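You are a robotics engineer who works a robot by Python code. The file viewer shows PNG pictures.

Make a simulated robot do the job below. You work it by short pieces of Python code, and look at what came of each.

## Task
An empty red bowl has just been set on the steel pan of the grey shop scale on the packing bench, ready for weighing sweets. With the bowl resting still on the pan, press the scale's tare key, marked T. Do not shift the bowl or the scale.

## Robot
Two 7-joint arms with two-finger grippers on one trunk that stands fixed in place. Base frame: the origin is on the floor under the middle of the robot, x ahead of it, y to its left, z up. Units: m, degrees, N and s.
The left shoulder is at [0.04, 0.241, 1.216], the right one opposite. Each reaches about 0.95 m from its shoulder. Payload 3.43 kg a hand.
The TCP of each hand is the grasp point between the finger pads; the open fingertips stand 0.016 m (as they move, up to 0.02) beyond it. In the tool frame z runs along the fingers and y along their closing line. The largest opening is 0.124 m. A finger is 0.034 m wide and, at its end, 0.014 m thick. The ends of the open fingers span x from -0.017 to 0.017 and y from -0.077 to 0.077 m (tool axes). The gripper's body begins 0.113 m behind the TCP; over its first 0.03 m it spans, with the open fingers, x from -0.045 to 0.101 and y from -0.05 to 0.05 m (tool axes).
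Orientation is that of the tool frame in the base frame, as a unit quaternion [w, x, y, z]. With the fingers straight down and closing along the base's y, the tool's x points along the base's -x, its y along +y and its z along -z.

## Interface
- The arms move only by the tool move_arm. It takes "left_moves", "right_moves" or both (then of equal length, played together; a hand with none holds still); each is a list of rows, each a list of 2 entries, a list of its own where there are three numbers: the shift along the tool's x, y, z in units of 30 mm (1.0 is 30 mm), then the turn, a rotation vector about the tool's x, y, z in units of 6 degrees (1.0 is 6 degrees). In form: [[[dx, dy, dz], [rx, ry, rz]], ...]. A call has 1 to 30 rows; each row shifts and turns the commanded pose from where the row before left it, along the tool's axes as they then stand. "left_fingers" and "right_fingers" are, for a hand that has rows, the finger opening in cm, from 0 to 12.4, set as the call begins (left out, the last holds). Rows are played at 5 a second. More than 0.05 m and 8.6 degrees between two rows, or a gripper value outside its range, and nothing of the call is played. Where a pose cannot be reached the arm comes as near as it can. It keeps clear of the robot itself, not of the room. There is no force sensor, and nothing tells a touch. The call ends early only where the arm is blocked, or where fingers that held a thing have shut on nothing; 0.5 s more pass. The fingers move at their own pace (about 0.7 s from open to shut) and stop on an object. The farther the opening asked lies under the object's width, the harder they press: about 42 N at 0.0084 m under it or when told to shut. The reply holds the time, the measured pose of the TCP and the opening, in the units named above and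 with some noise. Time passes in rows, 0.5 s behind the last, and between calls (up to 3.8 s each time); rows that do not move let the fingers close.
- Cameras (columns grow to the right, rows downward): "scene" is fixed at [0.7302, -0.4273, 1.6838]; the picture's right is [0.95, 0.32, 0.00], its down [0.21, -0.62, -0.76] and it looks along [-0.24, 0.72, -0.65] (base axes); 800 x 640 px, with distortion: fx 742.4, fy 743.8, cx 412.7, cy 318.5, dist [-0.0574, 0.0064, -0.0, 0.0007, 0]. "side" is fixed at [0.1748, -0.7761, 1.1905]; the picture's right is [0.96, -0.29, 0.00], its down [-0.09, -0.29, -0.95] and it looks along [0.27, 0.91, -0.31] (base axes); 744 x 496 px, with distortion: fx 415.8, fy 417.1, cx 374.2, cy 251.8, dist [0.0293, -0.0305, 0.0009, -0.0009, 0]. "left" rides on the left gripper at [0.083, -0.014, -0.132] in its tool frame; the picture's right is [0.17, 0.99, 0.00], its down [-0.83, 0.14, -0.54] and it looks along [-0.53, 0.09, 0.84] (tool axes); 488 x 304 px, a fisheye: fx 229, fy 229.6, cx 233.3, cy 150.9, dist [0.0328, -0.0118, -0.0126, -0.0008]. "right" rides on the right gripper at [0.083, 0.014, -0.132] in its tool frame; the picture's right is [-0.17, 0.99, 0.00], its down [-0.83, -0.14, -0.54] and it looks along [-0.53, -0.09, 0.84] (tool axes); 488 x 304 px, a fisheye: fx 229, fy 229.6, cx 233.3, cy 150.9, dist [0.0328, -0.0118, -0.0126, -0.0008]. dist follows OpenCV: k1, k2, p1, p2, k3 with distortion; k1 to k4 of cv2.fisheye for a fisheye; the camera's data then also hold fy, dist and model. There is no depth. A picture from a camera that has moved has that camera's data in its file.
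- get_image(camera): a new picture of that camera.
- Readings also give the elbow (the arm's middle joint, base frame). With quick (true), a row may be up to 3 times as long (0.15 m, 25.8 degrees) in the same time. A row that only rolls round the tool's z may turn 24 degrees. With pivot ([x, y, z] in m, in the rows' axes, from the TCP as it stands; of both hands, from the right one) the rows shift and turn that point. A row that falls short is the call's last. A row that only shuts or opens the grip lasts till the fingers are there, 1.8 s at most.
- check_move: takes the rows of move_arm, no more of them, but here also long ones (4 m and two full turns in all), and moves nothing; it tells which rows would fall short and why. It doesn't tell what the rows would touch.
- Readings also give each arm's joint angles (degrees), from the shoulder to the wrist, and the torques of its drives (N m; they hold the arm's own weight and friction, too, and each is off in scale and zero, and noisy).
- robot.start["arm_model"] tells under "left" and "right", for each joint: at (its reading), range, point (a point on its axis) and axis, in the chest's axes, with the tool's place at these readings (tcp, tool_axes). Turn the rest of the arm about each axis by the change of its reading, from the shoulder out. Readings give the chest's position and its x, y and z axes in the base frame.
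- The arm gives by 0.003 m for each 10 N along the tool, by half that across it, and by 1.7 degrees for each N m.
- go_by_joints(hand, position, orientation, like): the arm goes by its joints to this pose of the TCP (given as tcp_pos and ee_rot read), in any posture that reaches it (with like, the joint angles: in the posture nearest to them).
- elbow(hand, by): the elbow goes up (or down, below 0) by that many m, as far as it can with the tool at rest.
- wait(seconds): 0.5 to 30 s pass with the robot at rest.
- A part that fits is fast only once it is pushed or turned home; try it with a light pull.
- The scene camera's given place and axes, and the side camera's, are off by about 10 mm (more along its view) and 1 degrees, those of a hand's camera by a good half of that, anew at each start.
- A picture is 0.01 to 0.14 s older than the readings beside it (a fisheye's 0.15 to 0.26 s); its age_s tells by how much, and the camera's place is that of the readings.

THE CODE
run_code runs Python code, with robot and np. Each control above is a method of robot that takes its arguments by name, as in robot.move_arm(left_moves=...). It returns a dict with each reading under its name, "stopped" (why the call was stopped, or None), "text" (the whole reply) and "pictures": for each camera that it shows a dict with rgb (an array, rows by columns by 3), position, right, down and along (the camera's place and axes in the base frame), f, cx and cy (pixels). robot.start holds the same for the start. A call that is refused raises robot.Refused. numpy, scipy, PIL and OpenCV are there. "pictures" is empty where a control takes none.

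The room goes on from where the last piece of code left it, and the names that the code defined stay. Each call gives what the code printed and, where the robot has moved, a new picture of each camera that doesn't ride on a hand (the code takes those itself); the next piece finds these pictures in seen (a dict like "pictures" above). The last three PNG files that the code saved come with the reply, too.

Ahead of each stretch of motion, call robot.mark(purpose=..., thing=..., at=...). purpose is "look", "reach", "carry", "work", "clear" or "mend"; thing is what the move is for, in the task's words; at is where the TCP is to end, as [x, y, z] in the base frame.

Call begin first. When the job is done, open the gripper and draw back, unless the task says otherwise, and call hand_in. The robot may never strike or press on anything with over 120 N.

Request:
begin()

```text
The code runs in /workdir/runs/start0.
t: 0.0
left_tcp_pos: [0.0618, 0.2542, 0.2883]
left_ee_rot: [0.06, 0.161, 0.985, 0.01]
left_width: 0.1238
left_joint angles: [-17.2, 4.6, -11.5, 35.5, 0.0, -12.6, 0.0]
left_joint torques: [-2.22, 1.56, -0.29, 1.93, 0.01, 0.05, 0.04]
left_elbow: [-0.0373, 0.2633, 0.857]
right_tcp_pos: [0.3265, -0.0939, 1.1815]
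right_ee_rot: [-0.001, -0.104, 0.995, 0.001]
right_width: 0.1238
right_joint angles: [110.4, 33.1, -72.4, 123.8, -105.4, 129.0, -141.2]
right_joint torques: [15.86, -1.29, 8.04, -3.84, -0.04, 0.06, 0.13]
right_elbow: [0.3409, -0.4166, 1.3384]
chest position: [0.0004, -0.0003, 1.2158]
chest axes: [[1.0, 0.0, 0.0], [0.0, 1.0, 0.0], [0.0, 0.0, 1.0]]
at 0 s; pictures: scene, side
```

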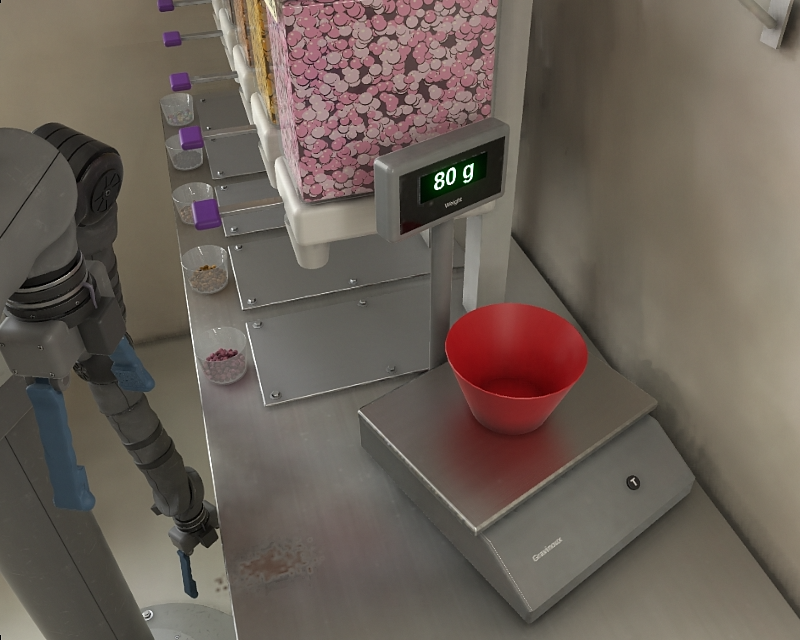

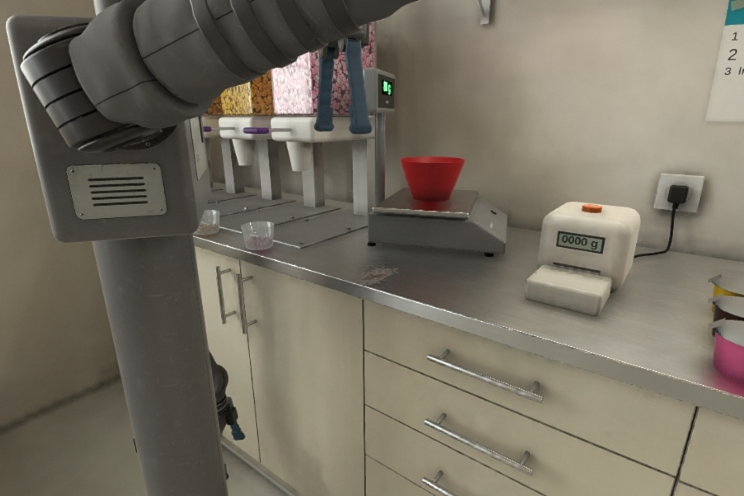

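```python
import cv2
from PIL import Image
st=robot.start
print(st.keys())
P={}
for c in ['scene','side','right']:
    r=robot.get_image(camera=c)
    P[c]=r['pictures'][c]
    print(c,{k:v for k,v in P[c].items() if k!='rgb'})
def crop(p,box,s,name):
    im=Image.fromarray(np.asarray(p['rgb']).astype(np.uint8)).crop(box)
    im=im.resize((im.width*s,im.height*s),Image.BICUBIC); im.save(name)
crop(P['scene'],(340,280,720,640),3,'a.png')
crop(P['side'],(350,140,530,280),6,'b.png')
crop(P['right'],(0,0,488,304),2,'c.png')
print(st['arm_model']['right'])
```

```text
dict_keys(['stopped', 'text', 't', 'left_tcp_pos', 'left_ee_rot', 'left_width', 'left_joint angles', 'left_joint torques', 'left_elbow', 'right_tcp_pos', 'right_ee_rot', 'right_width', 'right_joint angles', 'right_joint torques', 'right_elbow', 'chest position', 'chest axes', 'pictures', 'arm_model'])
scene {'position': array([ 0.7302, -0.4273,  1.6838]), 'right': array([0.9473, 0.3202, 0.    ]), 'down': array([ 0.2083, -0.6162, -0.7595]), 'along': array([-0.2432,  0.7195, -0.6505]), 'f': 742.4, 'cx': 412.7, 'cy': 318.5, 'fy': 743.8, 'dist': array([-0.0574,  0.0064, -0.    ,  0.0007,  0.    ]), 'model': 'radial', 'age_s': 0.102}
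side {'position': array([ 0.1748, -0.7761,  1.1905]), 'right': array([ 0.9574, -0.2887,  0.    ]), 'down': array([-0.0884, -0.2931, -0.952 ]), 'along': array([ 0.2748,  0.9115, -0.3062]), 'f': 415.8, 'cx': 374.2, 'cy': 251.8, 'fy': 417.1, 'dist': array([ 0.0293, -0.0305,  0.0009, -0.0009,  0.    ]), 'model': 'radial', 'age_s': 0.06}
right {'position': array([ 0.2427, -0.097 ,  1.3142]), 'right': array([-4.160e-02,  9.991e-01,  1.000e-04]), 'down': array([0.8429, 0.0351, 0.5369]), 'along': array([ 0.5365,  0.0224, -0.8437]), 'f': 229.0, 'cx': 233.3, 'cy': 150.9, 'fy': 229.6, 'dist': array([ 0.0328, -0.0118, -0.0126, -0.0008]), 'model': 'fisheye', 'age_s': 0.204}
{'at': [110.35, 33.06, -72.44, 123.82, -105.38, 128.99, -141.23], 'range': [[-66.0, 170.0], [-23.0, 147.0], [-147.0, 147.0], [2.0, 144.0], [-164.0, 164.0], [-164.0, 164.0], [-172.0, 172.0]], 'point': [[0.04, -0.1684, 0.0], [0.04, -0.2413, 0.0], [0.1263, -0.3012, 0.032], [0.3398, -0.4161, 0.1212], [0.3541, -0.3133, 0.1606], [0.3271, -0.0945, 0.2111], [0.327, -0.0944, 0.1561]], 'axis': [[0.0, -1.0, 0.0], [0.3478, 0.0, -0.9376], [0.7858, -0.5455, 0.2915], [-0.4859, -0.2529, 0.8367], [-0.1194, 0.9675, 0.2231], [-0.671, 0.5491, -0.4983], [-0.0017, 0.0013, -1.0]], 'slides': [False, False, False, False, False, False, False], 'tcp': [0.3267, -0.0941, -0.0339], 'tool_axes': [[-0.9784, -0.2068, 0.0014], [-0.2068, 0.9784, 0.0017], [-0.0017, 0.0013, -1.0]]}
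at 0 s; pictures: a.png, b.png, c.png
```

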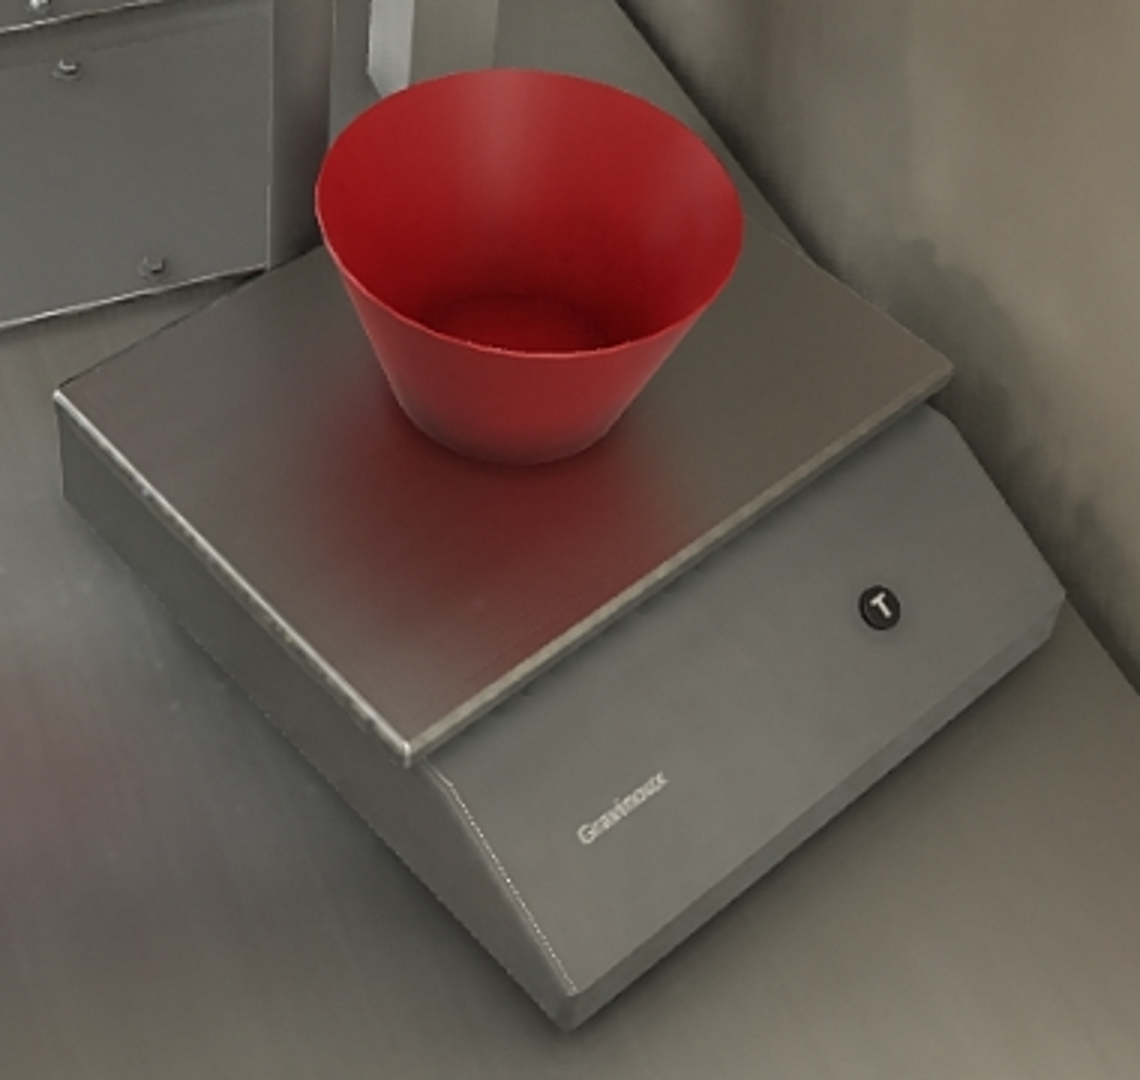

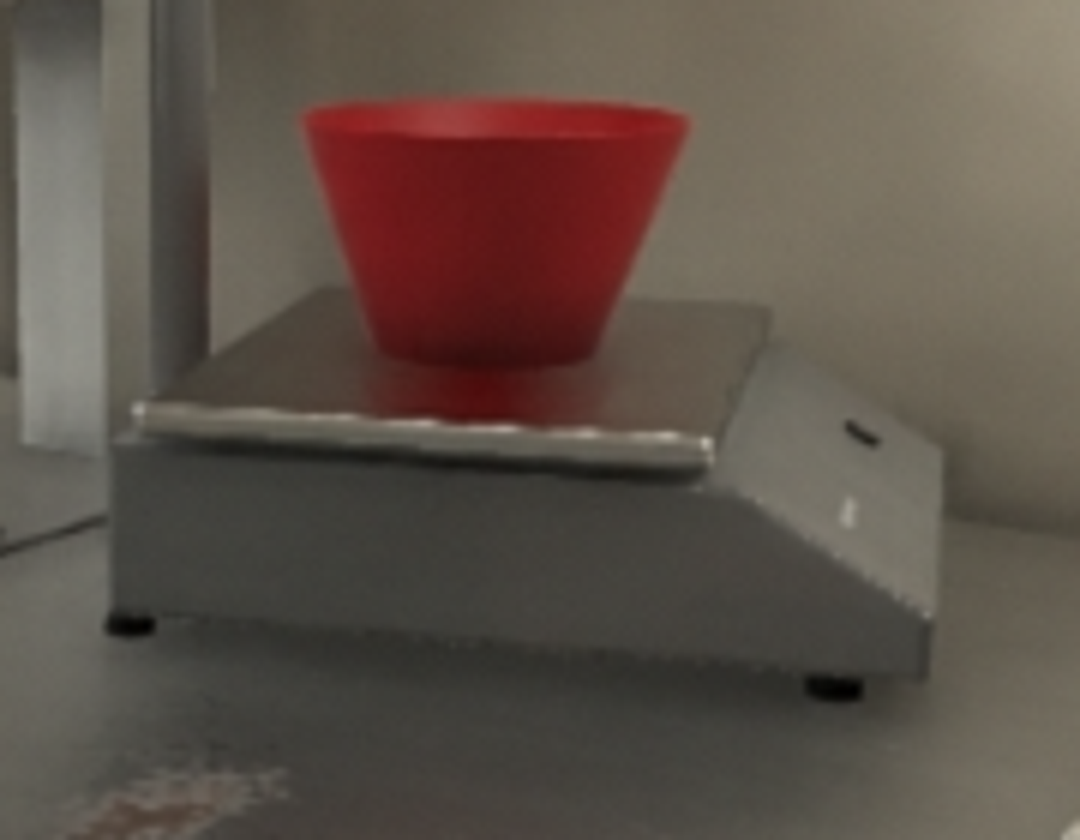

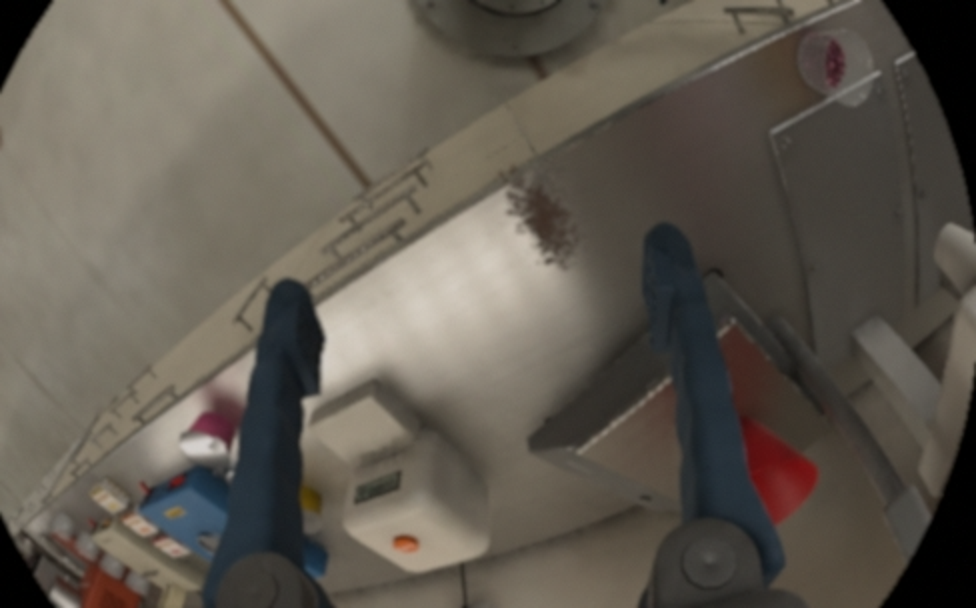

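```python
from scipy.spatial.transform import Rotation as Rot
np.set_printoptions(precision=4,suppress=True)
def KD(p): return np.array([[p['f'],0,p['cx']],[0,p['fy'],p['cy']],[0,0,1.]]),np.array(p['dist'],float)
def Rc(p): return np.stack([p['right'],p['down'],p['along']],1)
def ray(p,uv):
    K,D=KD(p); a=np.array(uv,float).reshape(1,1,2)
    n=(cv2.fisheye.undistortPoints(a,K,D) if p['model']=='fisheye' else cv2.undistortPoints(a,K,D)).ravel()
    d=Rc(p)@np.array([n[0],n[1],1]); return np.array(p['position']),d/np.linalg.norm(d)
def proj(p,X):
    K,D=KD(p); X=(np.atleast_2d(X)-p['position'])@Rc(p)
    X=X.reshape(-1,1,3)
    f=cv2.fisheye.projectPoints if p['model']=='fisheye' else cv2.projectPoints
    return f(X,np.zeros(3),np.zeros(3),K,D)[0].reshape(-1,2)
def tri(rs):
    A=np.zeros((3,3));b=np.zeros(3)
    for o,d in rs:
        M=np.eye(3)-np.outer(d,d);A+=M;b+=M@o
    X=np.linalg.solve(A,b)
    return X,np.array([np.linalg.norm(np.cross(X-o,d)) for o,d in rs])
sc=lambda x,y:((x+.5)/3-.5+340,(y+.5)/3-.5+280)
sd=lambda x,y:((x+.5)/6-.5+350,(y+.5)/6-.5+140)
rh=lambda x,y:((x+.5)/2-.5,(y+.5)/2-.5)
pts={'T':(sc(880,606),sd(863,432),rh(646,497)),
'panFL':(sc(409,748),sd(708,443),rh(580,451)),
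'panBL':(sc(58,395),sd(138,408),rh(731,321)),
'panFR':(sc(950,366),sd(770,310),None),
'slBL':(sc(573,993),sd(929,615),rh(531,445)),
'slBR':(sc(1064,592),sd(943,450),None),
'slTL':(sc(443,778),sd(730,490),None),
'slTR':(sc(945,415),sd(785,345),None)}
X={}
for k,(a,b,c) in pts.items():
    rs=[ray(P['scene'],a),ray(P['side'],b)]
    X[k],e=tri(rs); print(k,X[k],e)
    if c: print('    3:',*tri(rs+[ray(P['right'],c)]), proj(P['right'],X[k]),c)
S=np.array([X[k] for k in ['slBL','slBR','slTL','slTR']]);u,s,vt=np.linalg.svd(S-S.mean(0));print(vt,s)
print((X['T']-S.mean(0))@vt[2])
```

```text
T [0.805  0.1868 0.9476] [0.0036 0.0036]
    3: [0.8065 0.1913 0.9478] [0.0062 0.0022 0.005 ] [[320.2288 247.0873]] (322.75, 248.25)
panFL [0.6435 0.0381 0.9841] [0.0047 0.0047]
    3: [0.6451 0.0439 0.9836] [0.0078 0.003  0.0057] [[285.3109 223.8064]] (289.75, 225.25)
panBL [0.4569 0.1584 0.9839] [0.0051 0.0051]
    3: [0.4582 0.163  0.9851] [0.0078 0.0042 0.0063] [[360.8956 157.2162]] (365.25, 160.25)
panFR [0.8164 0.2938 0.9848] [0.0033 0.0033]
slBL [ 0.7195 -0.0018  0.922 ] [0.0053 0.0053]
    3: [0.7205 0.0047 0.9173] [0.0077 0.0052 0.0046] [[261.5094 224.1317]] (265.25, 222.25)
slBR [0.8821 0.2379 0.9236] [0.0028 0.0028]
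slTL [0.6566 0.0425 0.9643] [0.0045 0.0045]
slTR [0.8183 0.2797 0.9698] [0.0039 0.0039]
[[ 0.5617  0.8273  0.0127]
 [-0.7202  0.4814  0.4996]
 [ 0.4072 -0.2897  0.8662]] [0.2883 0.0885 0.0019]
0.003188473011510975
at 0 s; pictures: none, as the robot has not moved
```

```python
crop(P['scene'],(0,300,180,530),5,'a.png')
crop(P['side'],(295,20,405,150),8,'b.png')
crop(P['right'],(100,90,400,304),4,'c.png')
# bowl rim
from scipy.optimize import least_squares
def onz(p,uv,z):
    o,d=ray(p,uv); return o+d*(z-o[2])/d[2]
c,e=tri([ray(P['scene'],sc(530,208)),ray(P['side'],sd(497,119))]);print('bowl',c,e)
rim=np.array([onz(P['scene'],sc(*q),c[2]) for q in [(316,200),(520,68),(745,225),(540,357),(370,297),(690,320),(380,102),(680,120)]])
f=least_squares(lambda v:np.linalg.norm(rim[:,:2]-v[:2],axis=1)-v[2],[.6,.2,.07]);print(f.x,f.fun)
for n,a,b in [('disp TL',(390,160),(379,70)),('disp TR',(508,124),(394,74)),('disp BL',(392,240),(379,112))]:
    print(n,*tri([ray(P['scene'],a),ray(P['side'],b)]))
print('printer button',*tri([ray(P['right'],rh(405,544)),ray(P['side'],(592,207))]))
print('stain',*tri([ray(P['right'],rh(543,218)),ray(P['side'],(380,275)),ray(P['scene'],(275,562))]))
def Rq(q): return Rot.from_quat([q[1],q[2],q[3],q[0]]).as_matrix()
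R0=Rq(st['right_ee_rot']);p0=np.array(st['right_tcp_pos'])
for s in (-1,1):
    tip=p0+R0@np.array([0,s*.069,.016]);print(tip,proj(P['scene'],tip),proj(P['side'],tip),proj(P['right'],tip))
```

```text
bowl [0.6369 0.2251 1.0858] [0.0043 0.0043]
[0.6397 0.224  0.0838] [ 0.0006  0.0001  0.0003 -0.0005  0.0002 -0.0002 -0.0008  0.0001]
disp TL [0.4861 0.2298 1.2984] [0.0052 0.0052]
disp TR [0.577  0.3658 1.2984] [0.003 0.003]
disp BL [0.4867 0.2234 1.2039] [0.0018 0.0018]
printer button [ 0.7909 -0.1535  1.0304] [0.0005 0.0005]
stain [ 0.4153 -0.0159  0.8814] [0.0041 0.0029 0.0048]
[ 0.3407 -0.1614  1.1653] [[ 80.0077 493.3135]] [[361.5422 135.4694]] [[148.3654 151.4649]]
[ 0.3122 -0.0264  1.1657] [[141.9152 378.7443]] [[325.6133 132.3875]] [[322.9258 126.0703]]
at 0 s; pictures: a.png, b.png, c.png
```

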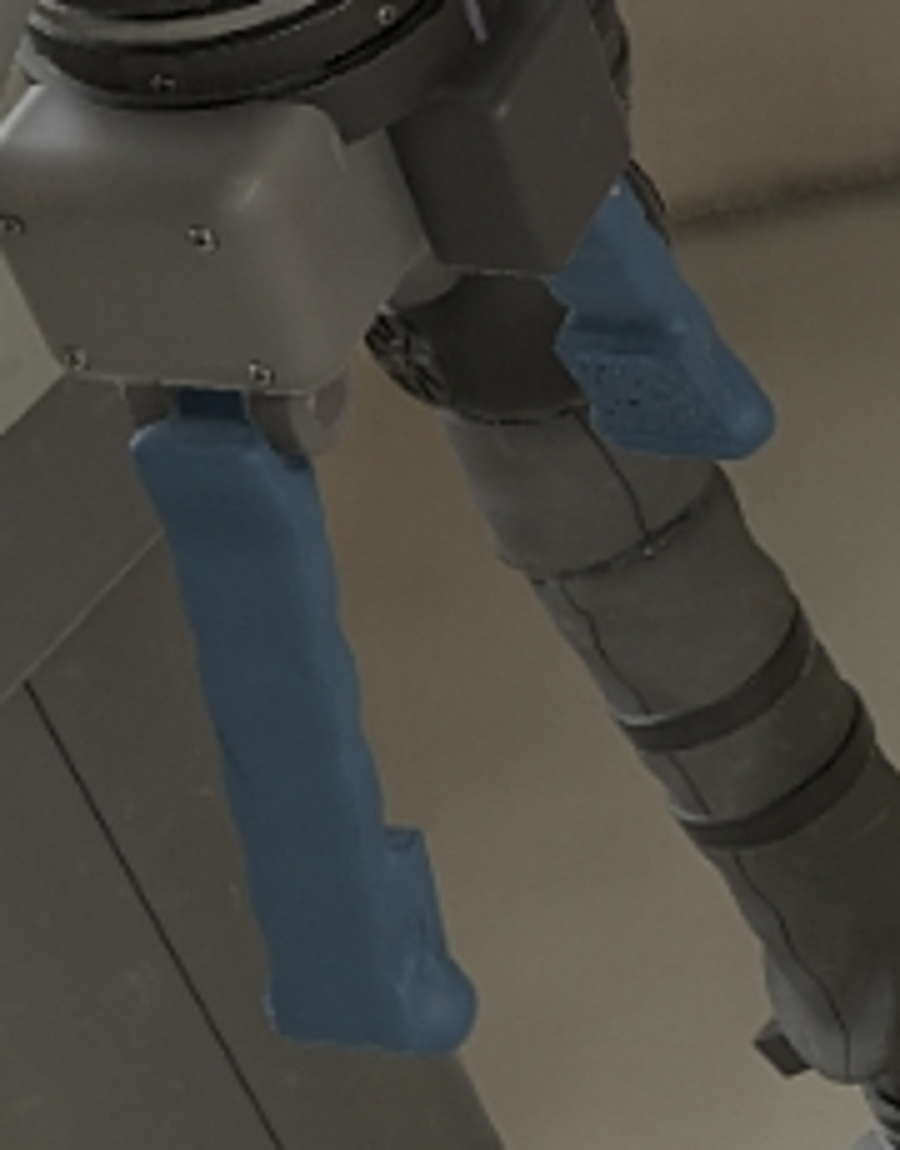

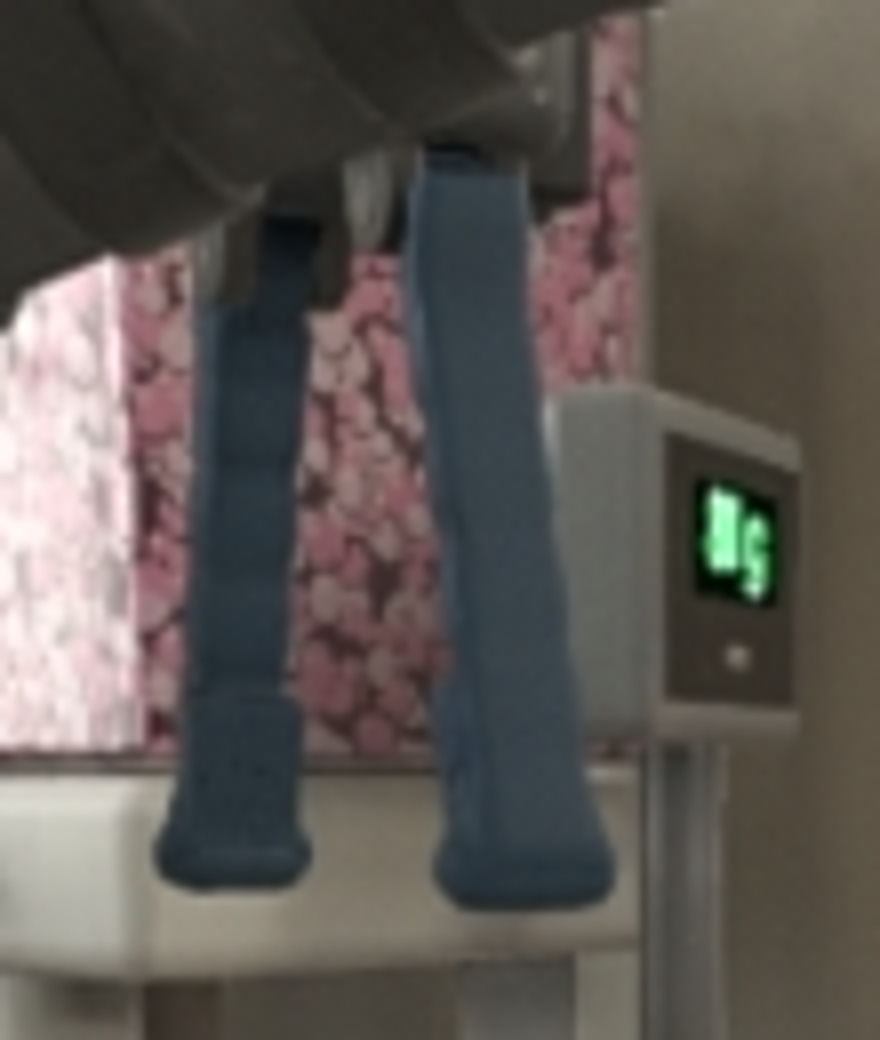

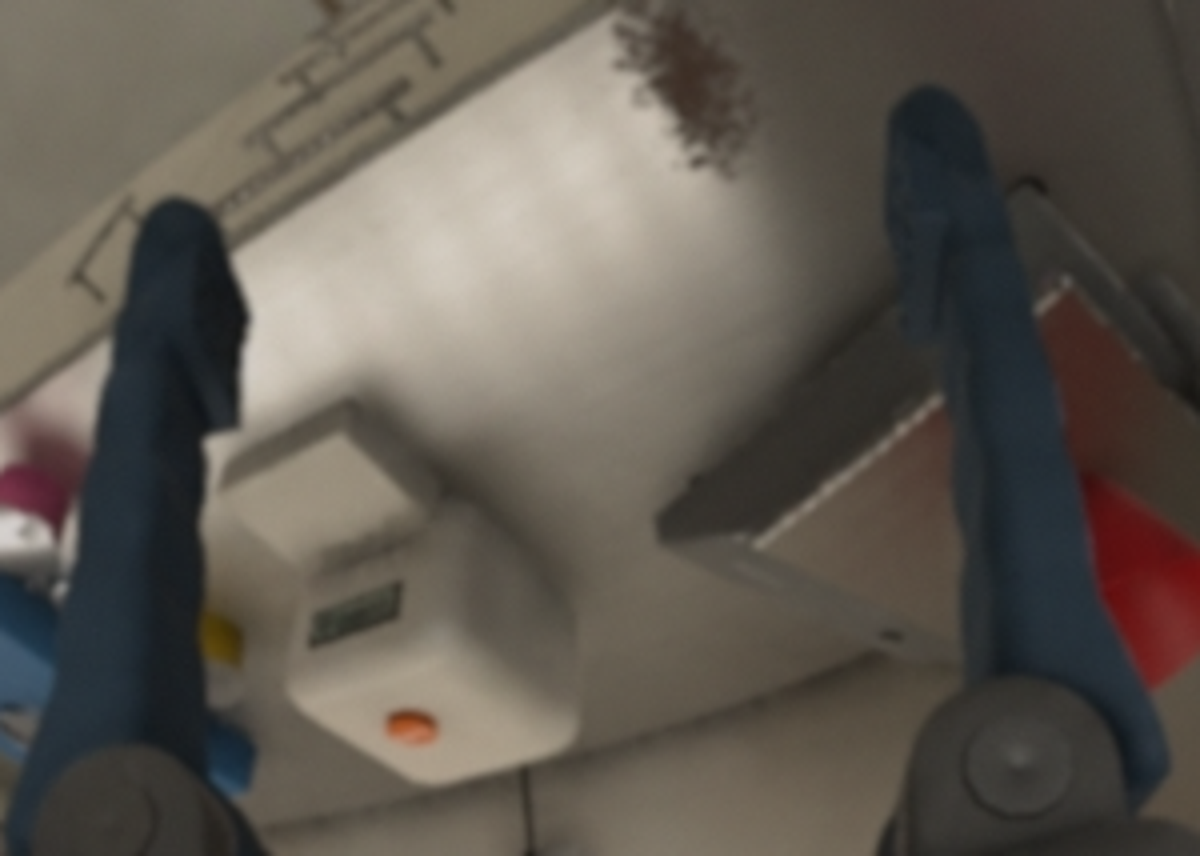

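```python
AM=st['arm_model']['right'];chest=np.array(st['chest position'])
q0=np.array(AM['at']);rng=np.array(AM['range'])
def fk(q,full=False):
    R=np.eye(3);t=np.zeros(3);ps=[]
    for i in range(7):
        a=np.array(AM['axis'][i]);a/=np.linalg.norm(a);p=np.array(AM['point'][i])
        ps.append(R@p+t+chest)
        Ri=Rot.from_rotvec(a*np.radians(q[i]-q0[i])).as_matrix()
        t=t+R@(p-Ri@p);R=R@Ri
    out=(R@np.array(AM['tcp'])+t+chest,R@np.array(AM['tool_axes']).T)
    return out+(np.array(ps),) if full else out
for e in (2,10,15,20,25,30,40):
    q=q0.copy();q[3]=e;ps=fk(q,True)[2];print(e,np.linalg.norm(ps[5]-ps[1]))
key=np.array([.806,.189,.948]);rr=np.array([.5617,.8273,0]);ff=np.array([.8273,-.5617,0]);zz=np.array([0,0,1.])
nn=ff*.5+zz*.866
def mkR(az,el,roll):
    # tool z points to azimuth az, el below the horizon; roll 0 = camera on top
    az,el=np.radians([az,el]);z=np.array([np.cos(az)*np.cos(el),np.sin(az)*np.cos(el),-np.sin(el)])
    x=zz-z*(z@zz);x/=np.linalg.norm(x);R=np.stack([x,np.cross(z,x),z],1)
    return R@Rot.from_euler('z',roll,degrees=True).as_matrix()
def rows_from(poses,p,R):
    out=[]
    for p1,R1 in poses:
        out.append([(R.T@(p1-p)/.03).tolist(),(Rot.from_matrix(R.T@R1).as_rotvec(degrees=True)/6).tolist()]);p,R=p1,R1
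    return out
def lin(p,R,p1,R1,n):
    rv=Rot.from_matrix(R.T@R1).as_rotvec()
    return [(p+(p1-p)*s,R@Rot.from_rotvec(rv*s).as_matrix()) for s in np.arange(1,n+1)/n]
sh=fk(q0,True)[2][1]
for az in (45,50,55,60):
  for el in (25,30,35,40):
    R=mkR(az,el,0);w=key+nn*.015-R[:,2]*.257
    print(az,el,'wrist dist',round(np.linalg.norm(w-sh),4),'over plane',round(np.degrees(np.arcsin(-R[:,2]@nn)),1))
for roll in (0,30,120):
    R=mkR(52,32,roll);p=key+nn*.015-R[:,2]*.012
    print(roll,R[:,0]);print(robot.check_move(right_moves=rows_from(lin(p0,R0,p,R,20),p0,R0))['text'])
```

```text
2 0.6999512325358763
10 0.7017616553734967
15 0.7011608128342014
20 0.6992283101742748
25 0.6959678513244053
30 0.6913856860827999
40 0.6782938947579524
45 25 wrist dist 0.6771 over plane 16.3
45 30 wrist dist 0.6825 over plane 20.6
45 35 wrist dist 0.6904 over plane 24.8
45 40 wrist dist 0.7005 over plane 29.0
50 25 wrist dist 0.6855 over plane 18.7
50 30 wrist dist 0.6905 over plane 22.9
50 35 wrist dist 0.6978 over plane 27.1
50 40 wrist dist 0.7073 over plane 31.2
55 25 wrist dist 0.6958 over plane 21.1
55 30 wrist dist 0.7003 over plane 25.3
55 35 wrist dist 0.707 over plane 29.4
55 40 wrist dist 0.7159 over plane 33.4
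60 25 wrist dist 0.708 over plane 23.5
60 30 wrist dist 0.7119 over plane 27.7
60 35 wrist dist 0.7179 over plane 31.8
60 40 wrist dist 0.7259 over plane 35.8
0 [0.3263 0.4176 0.848 ]
every row is in reach
30 [0.6765 0.0538 0.7344]
every row is in reach
120 [ 0.5193 -0.742  -0.424 ]
right hand would fall short: row 18, 19 (row 18: joint 3, 7 at its end (1 is at the shoulder); short by 0.029 m and 5.0 degrees; another posture of the arm reaches the last pose)
at 0 s; pictures: scene, side
```

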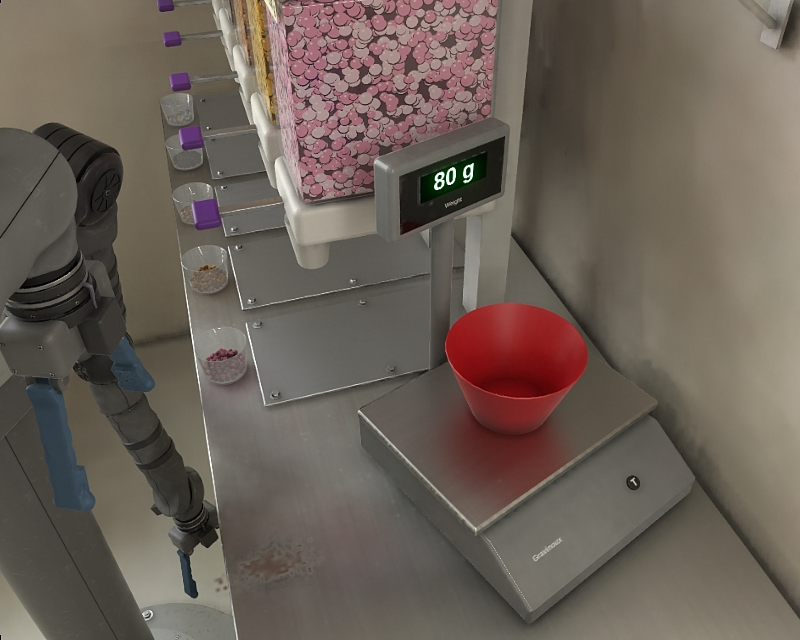

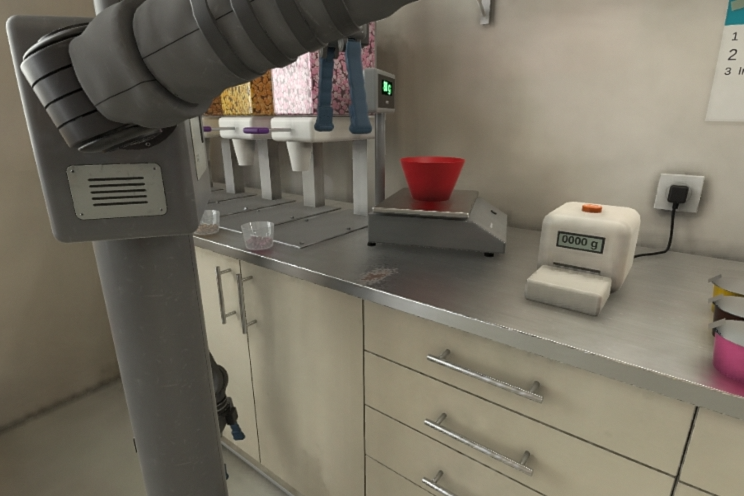

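```python
def adj(p,v):
    q=dict(p);R=Rc(p);q['position']=np.array(p['position'])+R@v[:3];R=R@Rot.from_rotvec(v[3:]).as_matrix()
    q['right'],q['down'],q['along']=R.T;return q
c5=lambda x,y:((x+.5)/5-.5,(y+.5)/5-.5+300)
c8=lambda x,y:((x+.5)/8-.5+295,(y+.5)/8-.5+20)
c4=lambda x,y:((x+.5)/4-.5+100,(y+.5)/4-.5+90)
T0=lambda x,y:p0+R0@np.array([x*.0092,y*.0692,.008])
known=[('scene',P['scene'],T0(-1,-1),c5(430,1005)),('scene',P['scene'],T0(-1,1),c5(735,418)),
('side',P['side'],T0(-1,-1),c8(575,868)),('side',P['side'],T0(1,-1),c8(475,868)),('side',P['side'],T0(-1,1),c8(278,855)),('side',P['side'],T0(1,1),c8(190,855)),
('right',P['right'],T0(-1,-1),c4(178,238)),('right',P['right'],T0(-1,1),c4(932,127))]
obs=[]
for k,t in pts.items():
    for c,uv in zip(['scene','side','right'],t):
        if uv and not(k=='slBL' and c=='right'): obs.append((c,P[c],k,uv))
obs+=[('right',P['right'],'pb',c4(412,727)),('side',P['side'],'pb',(592,207))]
X['pb']=np.array([.79,-.15,1.03])
def BA():
    names=list(X);ci={'scene':0,'side':1,'right':2}
    sig=np.array([[.007,.007,.012,.012,.012,.012]]*2+[[.004,.004,.006,.007,.007,.007]]).ravel()
    def res(v):
        r=[v[:18]/sig];C=v[:18].reshape(3,6);Q=v[18:].reshape(-1,3)
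        for c,p,x,uv in known:r.append((proj(adj(p,C[ci[c]]),x)[0]-uv)/1.0)
        for c,p,k,uv in obs:r.append((proj(adj(p,C[ci[c]]),Q[names.index(k)])[0]-uv)/(.5 if k=='T' else 1.0))
        return np.concatenate(r)
    f=least_squares(res,np.r_[np.zeros(18),np.array([X[k] for k in names]).ravel()],x_scale=.01,loss='soft_l1')
    cov=np.linalg.inv(f.jac.T@f.jac);sdv=np.sqrt(np.diag(cov))
    C=dict(zip(ci,f.x[:18].reshape(3,6)));Q=dict(zip(names,f.x[18:].reshape(-1,3)))
    print(C);print('res',np.round(f.fun[18:],1))
    for i,k in enumerate(names):print(k,Q[k],sdv[18+3*i:21+3*i])
    return C,Q
C,Q=BA()
from PIL import ImageDraw
def overlay(p,box,s,segs,name):
    im=Image.fromarray(np.asarray(p['rgb']).astype(np.uint8)).crop(box);im=im.resize((im.width*s,im.height*s),Image.BICUBIC);d=ImageDraw.Draw(im)
    for pl,col in segs:
        uv=(proj(p,np.array(pl))-box[:2]+.5)*s-.5;d.line([tuple(a) for a in uv],fill=col,width=1)
    im.save(name)
segs=[]
for z,col in[(-.113,'red'),(-.143,'yellow'),(-.18,'cyan')]:
    segs.append(([p0+R0@np.array([x,y,z]) for x,y in[(-.045,-.05),(-.045,.05),(.045,.05),(.045,-.05),(-.045,-.05)]],col))
overlay(adj(P['scene'],C['scene']),(0,110,200,530),3,segs,'a.png')
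overlay(adj(P['side'],C['side']),(250,0,450,150),5,segs,'b.png')
crop(P['scene'],(120,430,260,610),6,'c.png')
```

```text
{'scene': array([-0.002 , -0.0057,  0.0011,  0.0035,  0.005 ,  0.0042]), 'side': array([-0.0014,  0.0063,  0.0066,  0.0093,  0.008 , -0.0074]), 'right': array([-0.    ,  0.0145,  0.0113,  0.0061, -0.002 , -0.0031])}
res [-0.3 -0.1  0.1  0.2 -0.8  0.2  0.4  0.1 -0.9  0.2  0.2  0.1  0.1  0.
 -0.1  0.8  0.   0.1 -0.2 -0.   0.1  0.2  0.2 -0.5  0.4 -0.2 -1.2 -1.8
  0.1  0.3  1.7 -1.5  0.5 -3.7  0.   0.  -0.1 -0.1 -0.2 -0.3  0.7  0.3
  0.1  0.2 -0.4 -0.2 -0.  -0.1  0.1  0.1 -0.  -0.1  0.1  0.1 -0.1  0.5
 -0.2  0.3]
T [0.8072 0.1872 0.9555] [0.005  0.0051 0.0059]
panFL [0.6462 0.0413 0.9898] [0.0032 0.0033 0.0045]
panBL [0.4629 0.1592 0.9924] [0.0028 0.0047 0.0058]
panFR [0.8189 0.2931 0.9935] [0.0054 0.0075 0.0067]
slBL [0.7217 0.0001 0.9277] [0.0041 0.0035 0.0057]
slBR [0.8834 0.2367 0.9334] [0.0062 0.0072 0.0077]
slTL [0.659  0.0455 0.9695] [0.0034 0.0035 0.0048]
slTR [0.821  0.279  0.9784] [0.0054 0.0073 0.0068]
pb [ 0.7956 -0.1511  1.0327] [0.0058 0.0035 0.0051]
at 0 s; pictures: a.png, b.png, c.png
```

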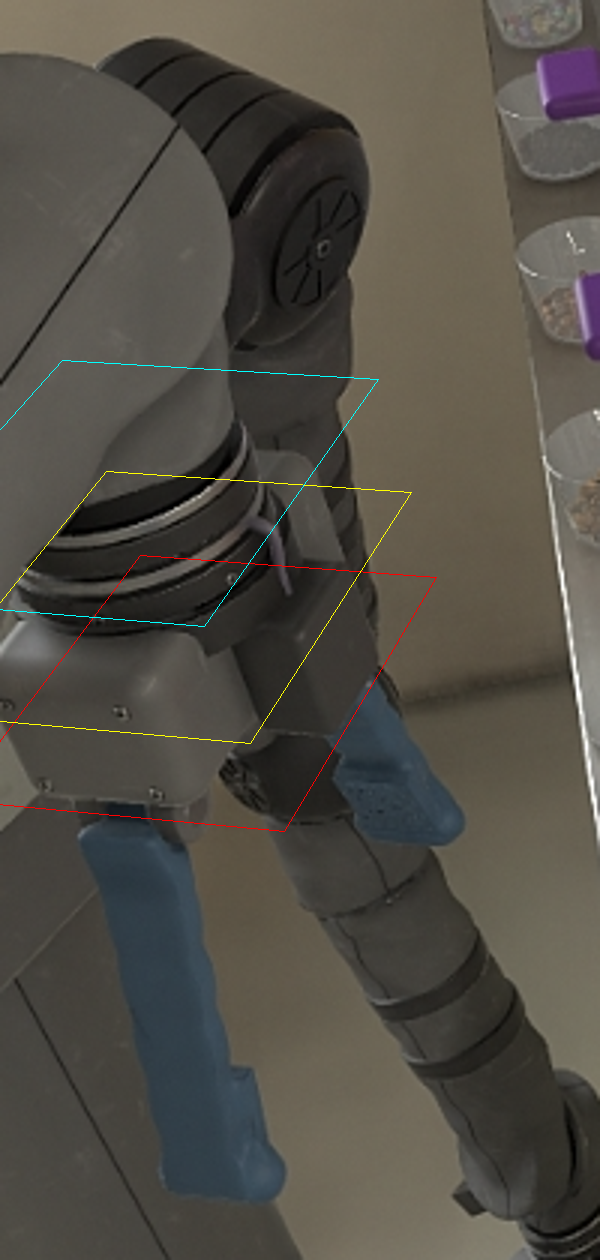

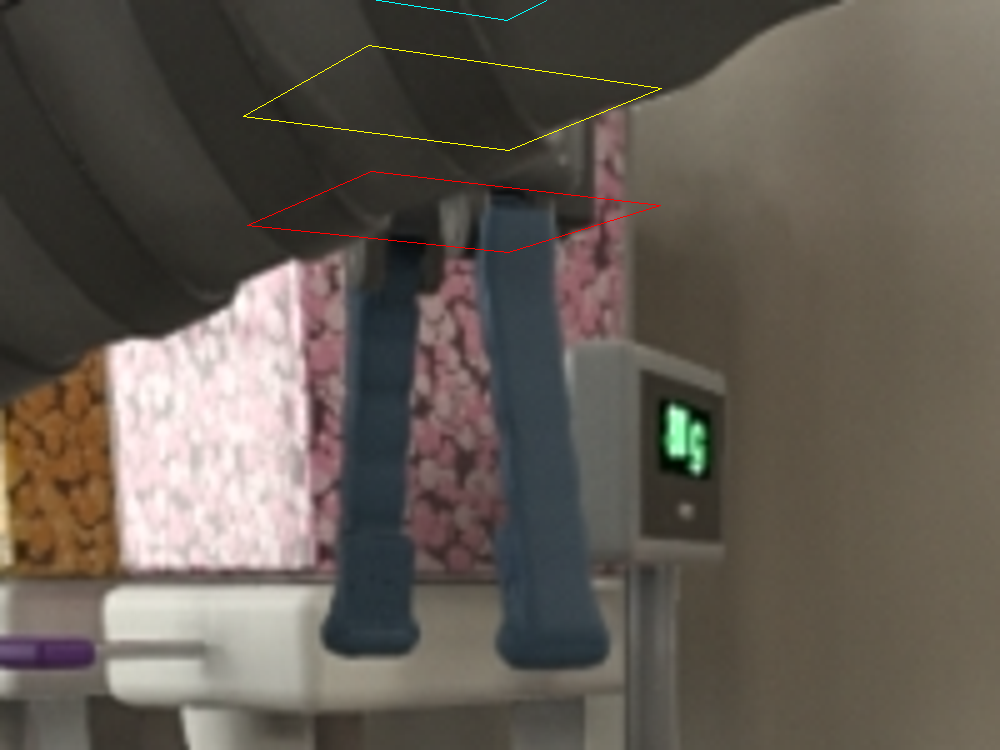

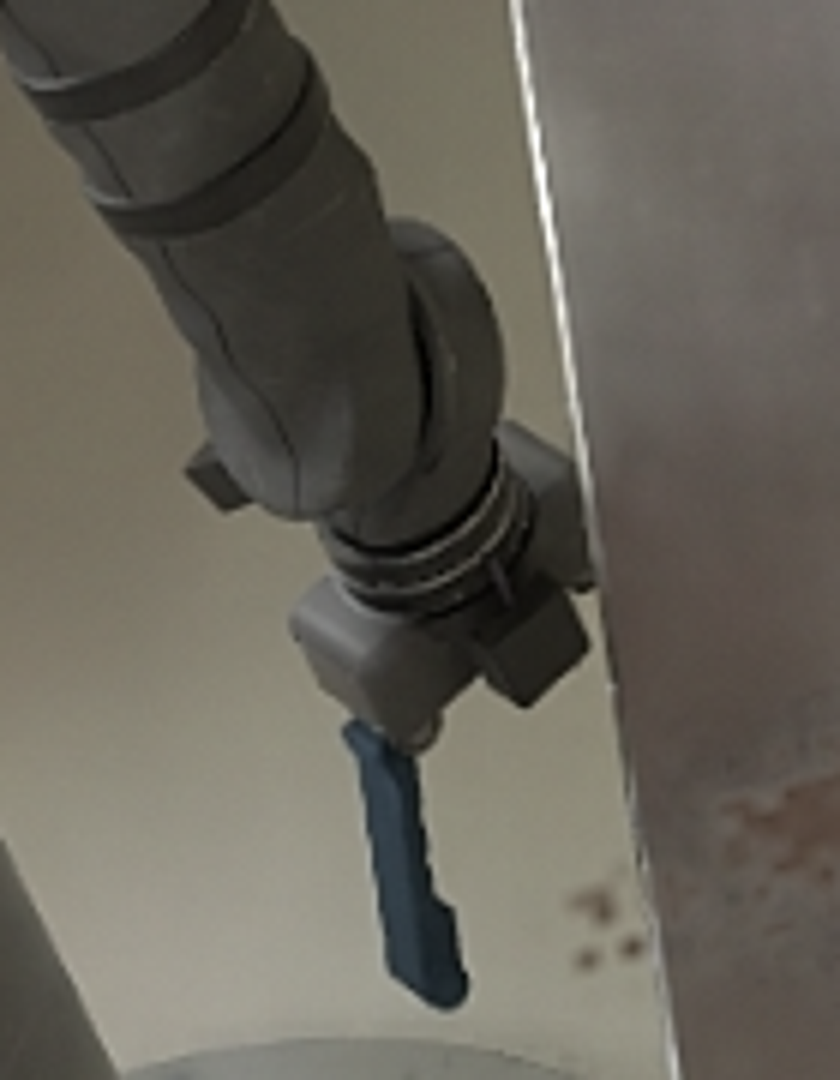

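```python
known[6]=('right',P['right'],T0(1,-1),c4(178,238));known[7]=('right',P['right'],T0(1,1),c4(932,130))
C,Q=BA();key=Q['T']
ps_,pd_=adj(P['scene'],C['scene']),adj(P['side'],C['side'])
bowl,_=tri([ray(ps_,sc(530,208)),ray(pd_,sd(497,119))]);bowl+=[.002,0,0];print('bowl',bowl)
def boxpts(x,y,z,n=6): return np.array(np.meshgrid(np.linspace(*x,n),np.linspace(*y,n),np.linspace(*z,n))).reshape(3,-1).T
th=np.linspace(0,2*np.pi,24)
body=np.vstack([boxpts((-.028,.028),(-.055,.055),(-.16,-.105)),boxpts((-.047,.105),(-.02,.03),(-.155,-.11))]+[np.c_[r*np.cos(th),r*np.sin(th),z+0*th] for r,z in[(.04,-.18),(.05,-.2),(.06,-.22),(.065,-.245)]])
def clear(p,R):
    W=p+body@R.T
    db=min(np.min(np.hypot(np.maximum(np.linalg.norm(W[:,:2]-bowl[:2],axis=1)-(.085-.038*s),0),W[:,2]-(bowl[2]-.1*s))) for s in np.linspace(0,1,11))
    L=(W-Q['panFL'])@np.stack([ff,rr,zz],1)
    dp=np.linalg.norm(np.maximum(np.maximum(L-[.002,.31,.003],np.array([-.225,0,-.1])-L),0),axis=1).min()
    return db,dp,((W-key)@nn).min()
for az in (40,43,46,49,52):
  for el in (32,35,38,41):
    R=mkR(az,el,15);s=np.array([-.0092,-.0072,.012]);p=key+nn*.003-R@s;w=p-R[:,2]*.245
    print(az,el,'wrist',round(np.linalg.norm(w-sh),4),'ang',round(np.degrees(np.arcsin(-R[:,2]@nn)),1),np.array(clear(p,R)),'y.n',round(R[:,1]@nn,2))
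```

```text
{'scene': array([-0.0011, -0.0036,  0.0031,  0.0047,  0.0031,  0.0081]), 'side': array([0.0009, 0.0024, 0.0042, 0.0019, 0.0017, 0.0008]), 'right': array([-0.003 , -0.0015,  0.0015,  0.0013, -0.0022, -0.0022])}
res [-0.2 -0.   0.2  0.1 -0.8  0.   0.4  0.1 -0.6 -0.1  0.5 -0.1  0.1  0.1
 -0.1 -0.   0.   0.1 -0.2 -0.1  0.   0.   0.1 -0.3  0.   0.1 -0.5 -0.2
 -0.1  0.1  0.7 -0.2  0.3 -0.4  0.   0.1 -0.1 -0.1 -0.1 -0.2  0.6  0.3
  0.1  0.2 -0.4 -0.2 -0.  -0.   0.   0.  -0.  -0.1  0.1  0.1 -0.1  0.3
 -0.1  0.2]
T [0.806  0.1911 0.9477] [0.0048 0.005  0.0048]
panFL [0.644  0.0435 0.9839] [0.0031 0.0031 0.0036]
panBL [0.4589 0.1647 0.9852] [0.0022 0.0037 0.0034]
panFR [0.8181 0.2985 0.985 ] [0.0052 0.0073 0.0058]
slBL [0.7197 0.002  0.9218] [0.0039 0.0035 0.005 ]
slBR [0.8828 0.2418 0.924 ] [0.006  0.0071 0.0066]
slTL [0.657  0.0475 0.9643] [0.0032 0.0035 0.0042]
slTR [0.8201 0.2842 0.9698] [0.0052 0.0071 0.0059]
pb [ 0.7888 -0.1562  1.0288] [0.0056 0.0034 0.0042]
bowl [0.6409 0.2312 1.0861]
40 32 wrist 0.6842 ang 20.1 [0.0189 0.     0.0074] y.n 0.26
40 35 wrist 0.6897 ang 22.6 [0.0168 0.0061 0.0132] y.n 0.26
40 38 wrist 0.696 ang 25.2 [0.0145 0.012  0.0188] y.n 0.27
40 41 wrist 0.703 ang 27.7 [0.0119 0.0178 0.0244] y.n 0.27
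43 32 wrist 0.6878 ang 21.4 [0.0251 0.0021 0.0104] y.n 0.27
43 35 wrist 0.6932 ang 23.9 [0.0227 0.0066 0.016 ] y.n 0.27
43 38 wrist 0.6993 ang 26.5 [0.0206 0.0127 0.0217] y.n 0.28
43 41 wrist 0.7062 ang 29.0 [0.0179 0.0187 0.0272] y.n 0.28
46 32 wrist 0.6921 ang 22.7 [0.0308 0.0081 0.0134] y.n 0.27
46 35 wrist 0.6973 ang 25.3 [0.0283 0.0104 0.019 ] y.n 0.28
46 38 wrist 0.7033 ang 27.8 [0.0261 0.0151 0.0245] y.n 0.29
46 41 wrist 0.71 ang 30.2 [0.0241 0.0205 0.03  ] y.n 0.29
49 32 wrist 0.6971 ang 24.1 [0.0366 0.014  0.0164] y.n 0.28
49 35 wrist 0.7021 ang 26.6 [0.0337 0.0157 0.022 ] y.n 0.29
49 38 wrist 0.7079 ang 29.1 [0.0316 0.0191 0.0275] y.n 0.29
49 41 wrist 0.7144 ang 31.6 [0.0295 0.0237 0.0329] y.n 0.3
52 32 wrist 0.7028 ang 25.5 [0.0417 0.0204 0.0195] y.n 0.29
52 35 wrist 0.7076 ang 28.0 [0.0387 0.0214 0.025 ] y.n 0.29
52 38 wrist 0.7131 ang 30.5 [0.0365 0.024  0.0305] y.n 0.3
52 41 wrist 0.7194 ang 32.9 [0.0345 0.0277 0.0358] y.n 0.31
at 0 s; pictures: none, as the robot has not moved
```

```python
w1,w2=onz(ps_,(513,235),.88),onz(ps_,(800,632),.88);print('wall',w1,w2)
e1,e2=onz(ps_,(180,260),.88),onz(ps_,(235,630),.88);print('edge',e1,e2)
wn=np.cross(w2-w1,zz);wn/=np.linalg.norm(wn);print(wn)
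s=np.array([-.0092,-.0692,.008])
for roll in (0,-15,-30,-45):
 for az in (26,30,34,38):
  for el in (24,28,32,36):
    R=mkR(az,el,roll);p=key+nn*.003-R@s;w=p-R[:,2]*.245;d=np.linalg.norm(w-sh)
    o=p+R@[0,.077,.016]
    if .680<d<.694: print(roll,az,el,'wrist',round(d,4),np.array(clear(p,R)),'n in tool',R.T@nn,'wall',round((o-w1)@wn,3))
```

```text
wall [0.5342 0.7725 0.88  ] [1.0177 0.0903 0.88  ]
edge [-0.0375  0.5024  0.88  ] [ 0.4065 -0.1029  0.88  ]
[-0.8159 -0.5782  0.    ]
0 26 32 wrist 0.6804 [0.0421 0.0126 0.0209] n in tool [ 0.8662  0.4338 -0.248 ] wall 0.126
0 26 36 wrist 0.6882 [0.0407 0.0188 0.028 ] n in tool [ 0.8468  0.4338 -0.3078] wall 0.126
0 30 32 wrist 0.6861 [0.0502 0.0186 0.0244] n in tool [ 0.8498  0.45   -0.2742] wall 0.116
0 30 36 wrist 0.6939 [0.0487 0.0237 0.0314] n in tool [ 0.8286  0.45   -0.3328] wall 0.116
0 34 24 wrist 0.6824 [0.0662 0.0125 0.0139] n in tool [ 0.8667  0.4641 -0.1824] wall 0.106
0 34 28 wrist 0.687 [0.0619 0.019  0.021 ] n in tool [ 0.8519  0.4641 -0.2424] wall 0.106
0 34 32 wrist 0.6931 [0.0584 0.0247 0.028 ] n in tool [ 0.8329  0.4641 -0.3013] wall 0.106
0 38 24 wrist 0.6909 [0.0748 0.0204 0.0177] n in tool [ 0.8534  0.476  -0.2124] wall 0.096
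-15 26 32 wrist 0.6869 [0.0321 0.0187 0.0265] n in tool [ 0.7244  0.6432 -0.248 ] wall 0.105
-15 30 28 wrist 0.6844 [0.0433 0.0186 0.023 ] n in tool [ 0.7209  0.6591 -0.2143] wall 0.098
-15 30 32 wrist 0.6922 [0.04   0.0247 0.03  ] n in tool [ 0.7044  0.6547 -0.2742] wall 0.095
-15 34 24 wrist 0.6848 [0.0559 0.0186 0.0197] n in tool [ 0.7171  0.6727 -0.1824] wall 0.091
-15 34 28 wrist 0.691 [0.0518 0.0251 0.0267] n in tool [ 0.7027  0.6688 -0.2424] wall 0.088
-15 38 24 wrist 0.6928 [0.0646 0.0265 0.0235] n in tool [ 0.7011  0.6806 -0.2124] wall 0.081
-30 26 28 wrist 0.6839 [0.0254 0.0185 0.0255] n in tool [ 0.5464  0.8163 -0.187 ] wall 0.089
-30 26 32 wrist 0.6931 [0.0229 0.0247 0.0325] n in tool [ 0.5333  0.8087 -0.248 ] wall 0.085
-30 30 24 wrist 0.6807 [0.0376 0.0177 0.022 ] n in tool [ 0.5368  0.8296 -0.1533] wall 0.085
-30 30 28 wrist 0.6884 [0.0336 0.0245 0.029 ] n in tool [ 0.5257  0.8232 -0.2143] wall 0.08
-30 34 24 wrist 0.6865 [0.0461 0.0244 0.0257] n in tool [ 0.5185  0.8353 -0.1824] wall 0.076
-30 38 24 wrist 0.6936 [0.0505 0.0322 0.0295] n in tool [ 0.5011  0.8389 -0.2124] wall 0.068
-45 26 28 wrist 0.6882 [0.0168 0.0243 0.0314] n in tool [ 0.3165  0.9299 -0.187 ] wall 0.072
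-45 30 24 wrist 0.6827 [0.0163 0.023  0.028 ] n in tool [ 0.3038  0.9403 -0.1533] wall 0.071
-45 30 28 wrist 0.6915 [0.023  0.0298 0.0349] n in tool [ 0.2947  0.9312 -0.2143] wall 0.065
-45 34 24 wrist 0.6873 [0.0215 0.0296 0.0316] n in tool [ 0.2847  0.9411 -0.1824] wall 0.064
-45 38 24 wrist 0.6932 [0.0229 0.0346 0.0353] n in tool [ 0.2669  0.94   -0.2124] wall 0.057
at 0 s; pictures: none, as the robot has not moved
```

```python
Rg=mkR(33,28.5,-15);tipS=np.array([-.0092,-.0692,.008]);rad=.0078
def tcp_for(k,h,R=Rg): return k+nn*(rad+h)-R@tipS
pH=tcp_for(key,.05)-Rg[:,2]*.02
print(pH,Rot.from_matrix(R0.T@Rg).as_rotvec(degrees=True),np.degrees(Rot.from_matrix(R0.T@Rg).magnitude()))
def prof(n,a=.2):
    t=(np.arange(n)+.5)/n;v=np.minimum(1,np.minimum(t,1-t)/a);return np.cumsum(v)/v.sum()
def bez(p,R,ctrl,p1,R1,n):
    rv=Rot.from_matrix(R.T@R1).as_rotvec()
    return [((1-s)**2*p+2*s*(1-s)*ctrl+s*s*p1,R@Rot.from_rotvec(rv*s).as_matrix()) for s in prof(n)]
path=bez(p0,R0,np.array([.70,-.01,1.15]),pH,Rg,26)
fing=np.array([[x,y,z] for x in(-.017,.017) for y,z in[(-.077,.016),(.077,.016),(-.065,-.04),(.065,-.04)]])
for p,R in path:
    W=p+np.vstack([body,fing])@R.T
    print(p,'wrist',round(np.linalg.norm(p-R[:,2]*.245-sh),3),np.array(clear(p,R)[:2]),'zmin',W[:,2].min().round(3),'disp',np.linalg.norm(W-[.47,.23,1.25],axis=1).min().round(3),'prn',np.linalg.norm(W-Q['pb'],axis=1).min().round(3))
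rows=rows_from(path,p0,R0);print(max(np.linalg.norm(r[0]) for r in rows)*.03,max(np.linalg.norm(r[1]) for r in rows)*6)
r=robot.check_move(right_moves=rows_from(path+[(tcp_for(key,h),Rg) for h in(.02,0,-.008,-.015)],p0,R0));print({k:v for k,v in r.items() if k!='pictures'})
```

```text
[0.8551 0.1144 1.0346] [-79.0392   4.0089 126.3307] 149.0728352084199
[ 0.3299 -0.0931  1.1812] wrist 0.387 [0.3702 0.3786] zmin 1.165 disp 0.292 prn 0.448
[ 0.3402 -0.0908  1.1803] wrist 0.395 [0.3626 0.3745] zmin 1.162 disp 0.285 prn 0.44
[ 0.3572 -0.0869  1.1787] wrist 0.407 [0.3507 0.3678] zmin 1.158 disp 0.273 prn 0.426
[ 0.3805 -0.0813  1.1764] wrist 0.423 [0.3354 0.3588] zmin 1.152 disp 0.258 prn 0.407
[ 0.4099 -0.074   1.1731] wrist 0.444 [0.3183 0.3479] zmin 1.145 disp 0.244 prn 0.384
[ 0.4429 -0.0654  1.1689] wrist 0.466 [0.3018 0.3357] zmin 1.136 disp 0.231 prn 0.358
[ 0.4748 -0.0566  1.1644] wrist 0.487 [0.2885 0.3239] zmin 1.126 disp 0.221 prn 0.334
[ 0.5058 -0.0476  1.1595] wrist 0.506 [0.278  0.3123] zmin 1.117 disp 0.219 prn 0.311
[ 0.5357 -0.0384  1.1542] wrist 0.524 [0.2688 0.3005] zmin 1.108 disp 0.225 prn 0.289
[ 0.5646 -0.0291  1.1485] wrist 0.54 [0.2575 0.2884] zmin 1.099 disp 0.237 prn 0.27
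[ 0.5926 -0.0195  1.1424] wrist 0.554 [0.2472 0.2754] zmin 1.09 disp 0.232 prn 0.253
[ 0.6195 -0.0098  1.1359] wrist 0.567 [0.2386 0.2603] zmin 1.081 disp 0.232 prn 0.238
[0.6454 0.0001 1.129 ] wrist 0.578 [0.2255 0.2423] zmin 1.072 disp 0.237 prn 0.225
[0.6703 0.0102 1.1218] wrist 0.588 [0.2095 0.2221] zmin 1.064 disp 0.239 prn 0.207
[0.6942 0.0205 1.1141] wrist 0.598 [0.1922 0.202 ] zmin 1.056 disp 0.241 prn 0.191
[0.7171 0.031  1.1061] wrist 0.607 [0.1771 0.1819] zmin 1.048 disp 0.245 prn 0.177
[0.7389 0.0416 1.0977] wrist 0.615 [0.1635 0.1621] zmin 1.04 disp 0.253 prn 0.165
[0.7598 0.0525 1.0889] wrist 0.623 [0.144  0.1434] zmin 1.032 disp 0.263 prn 0.156
[0.7796 0.0635 1.0797] wrist 0.632 [0.1256 0.1268] zmin 1.025 disp 0.272 prn 0.149
[0.7985 0.0748 1.0701] wrist 0.641 [0.1088 0.1139] zmin 1.018 disp 0.28 prn 0.147
[0.8163 0.0862 1.0602] wrist 0.651 [0.0942 0.1028] zmin 1.011 disp 0.285 prn 0.147
[0.8309 0.0962 1.0512] wrist 0.661 [0.0838 0.0934] zmin 1.005 disp 0.276 prn 0.15
[0.8418 0.1041 1.0441] wrist 0.669 [0.0777 0.0863] zmin 1.001 disp 0.27 prn 0.154
[0.8493 0.1098 1.0389] wrist 0.675 [0.0745 0.0813] zmin 0.998 disp 0.266 prn 0.157
[0.8536 0.1132 1.0357] wrist 0.679 [0.0728 0.0784] zmin 0.996 disp 0.264 prn 0.158
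[0.8551 0.1144 1.0346] wrist 0.681 [0.0722 0.0774] zmin 0.995 disp 0.263 prn 0.159
0.034327106256096494 7.16431370687417
{'stopped': None, 'text': 'every row is in reach', 'every row is in reach': ''}
at 0 s; pictures: scene, side
```

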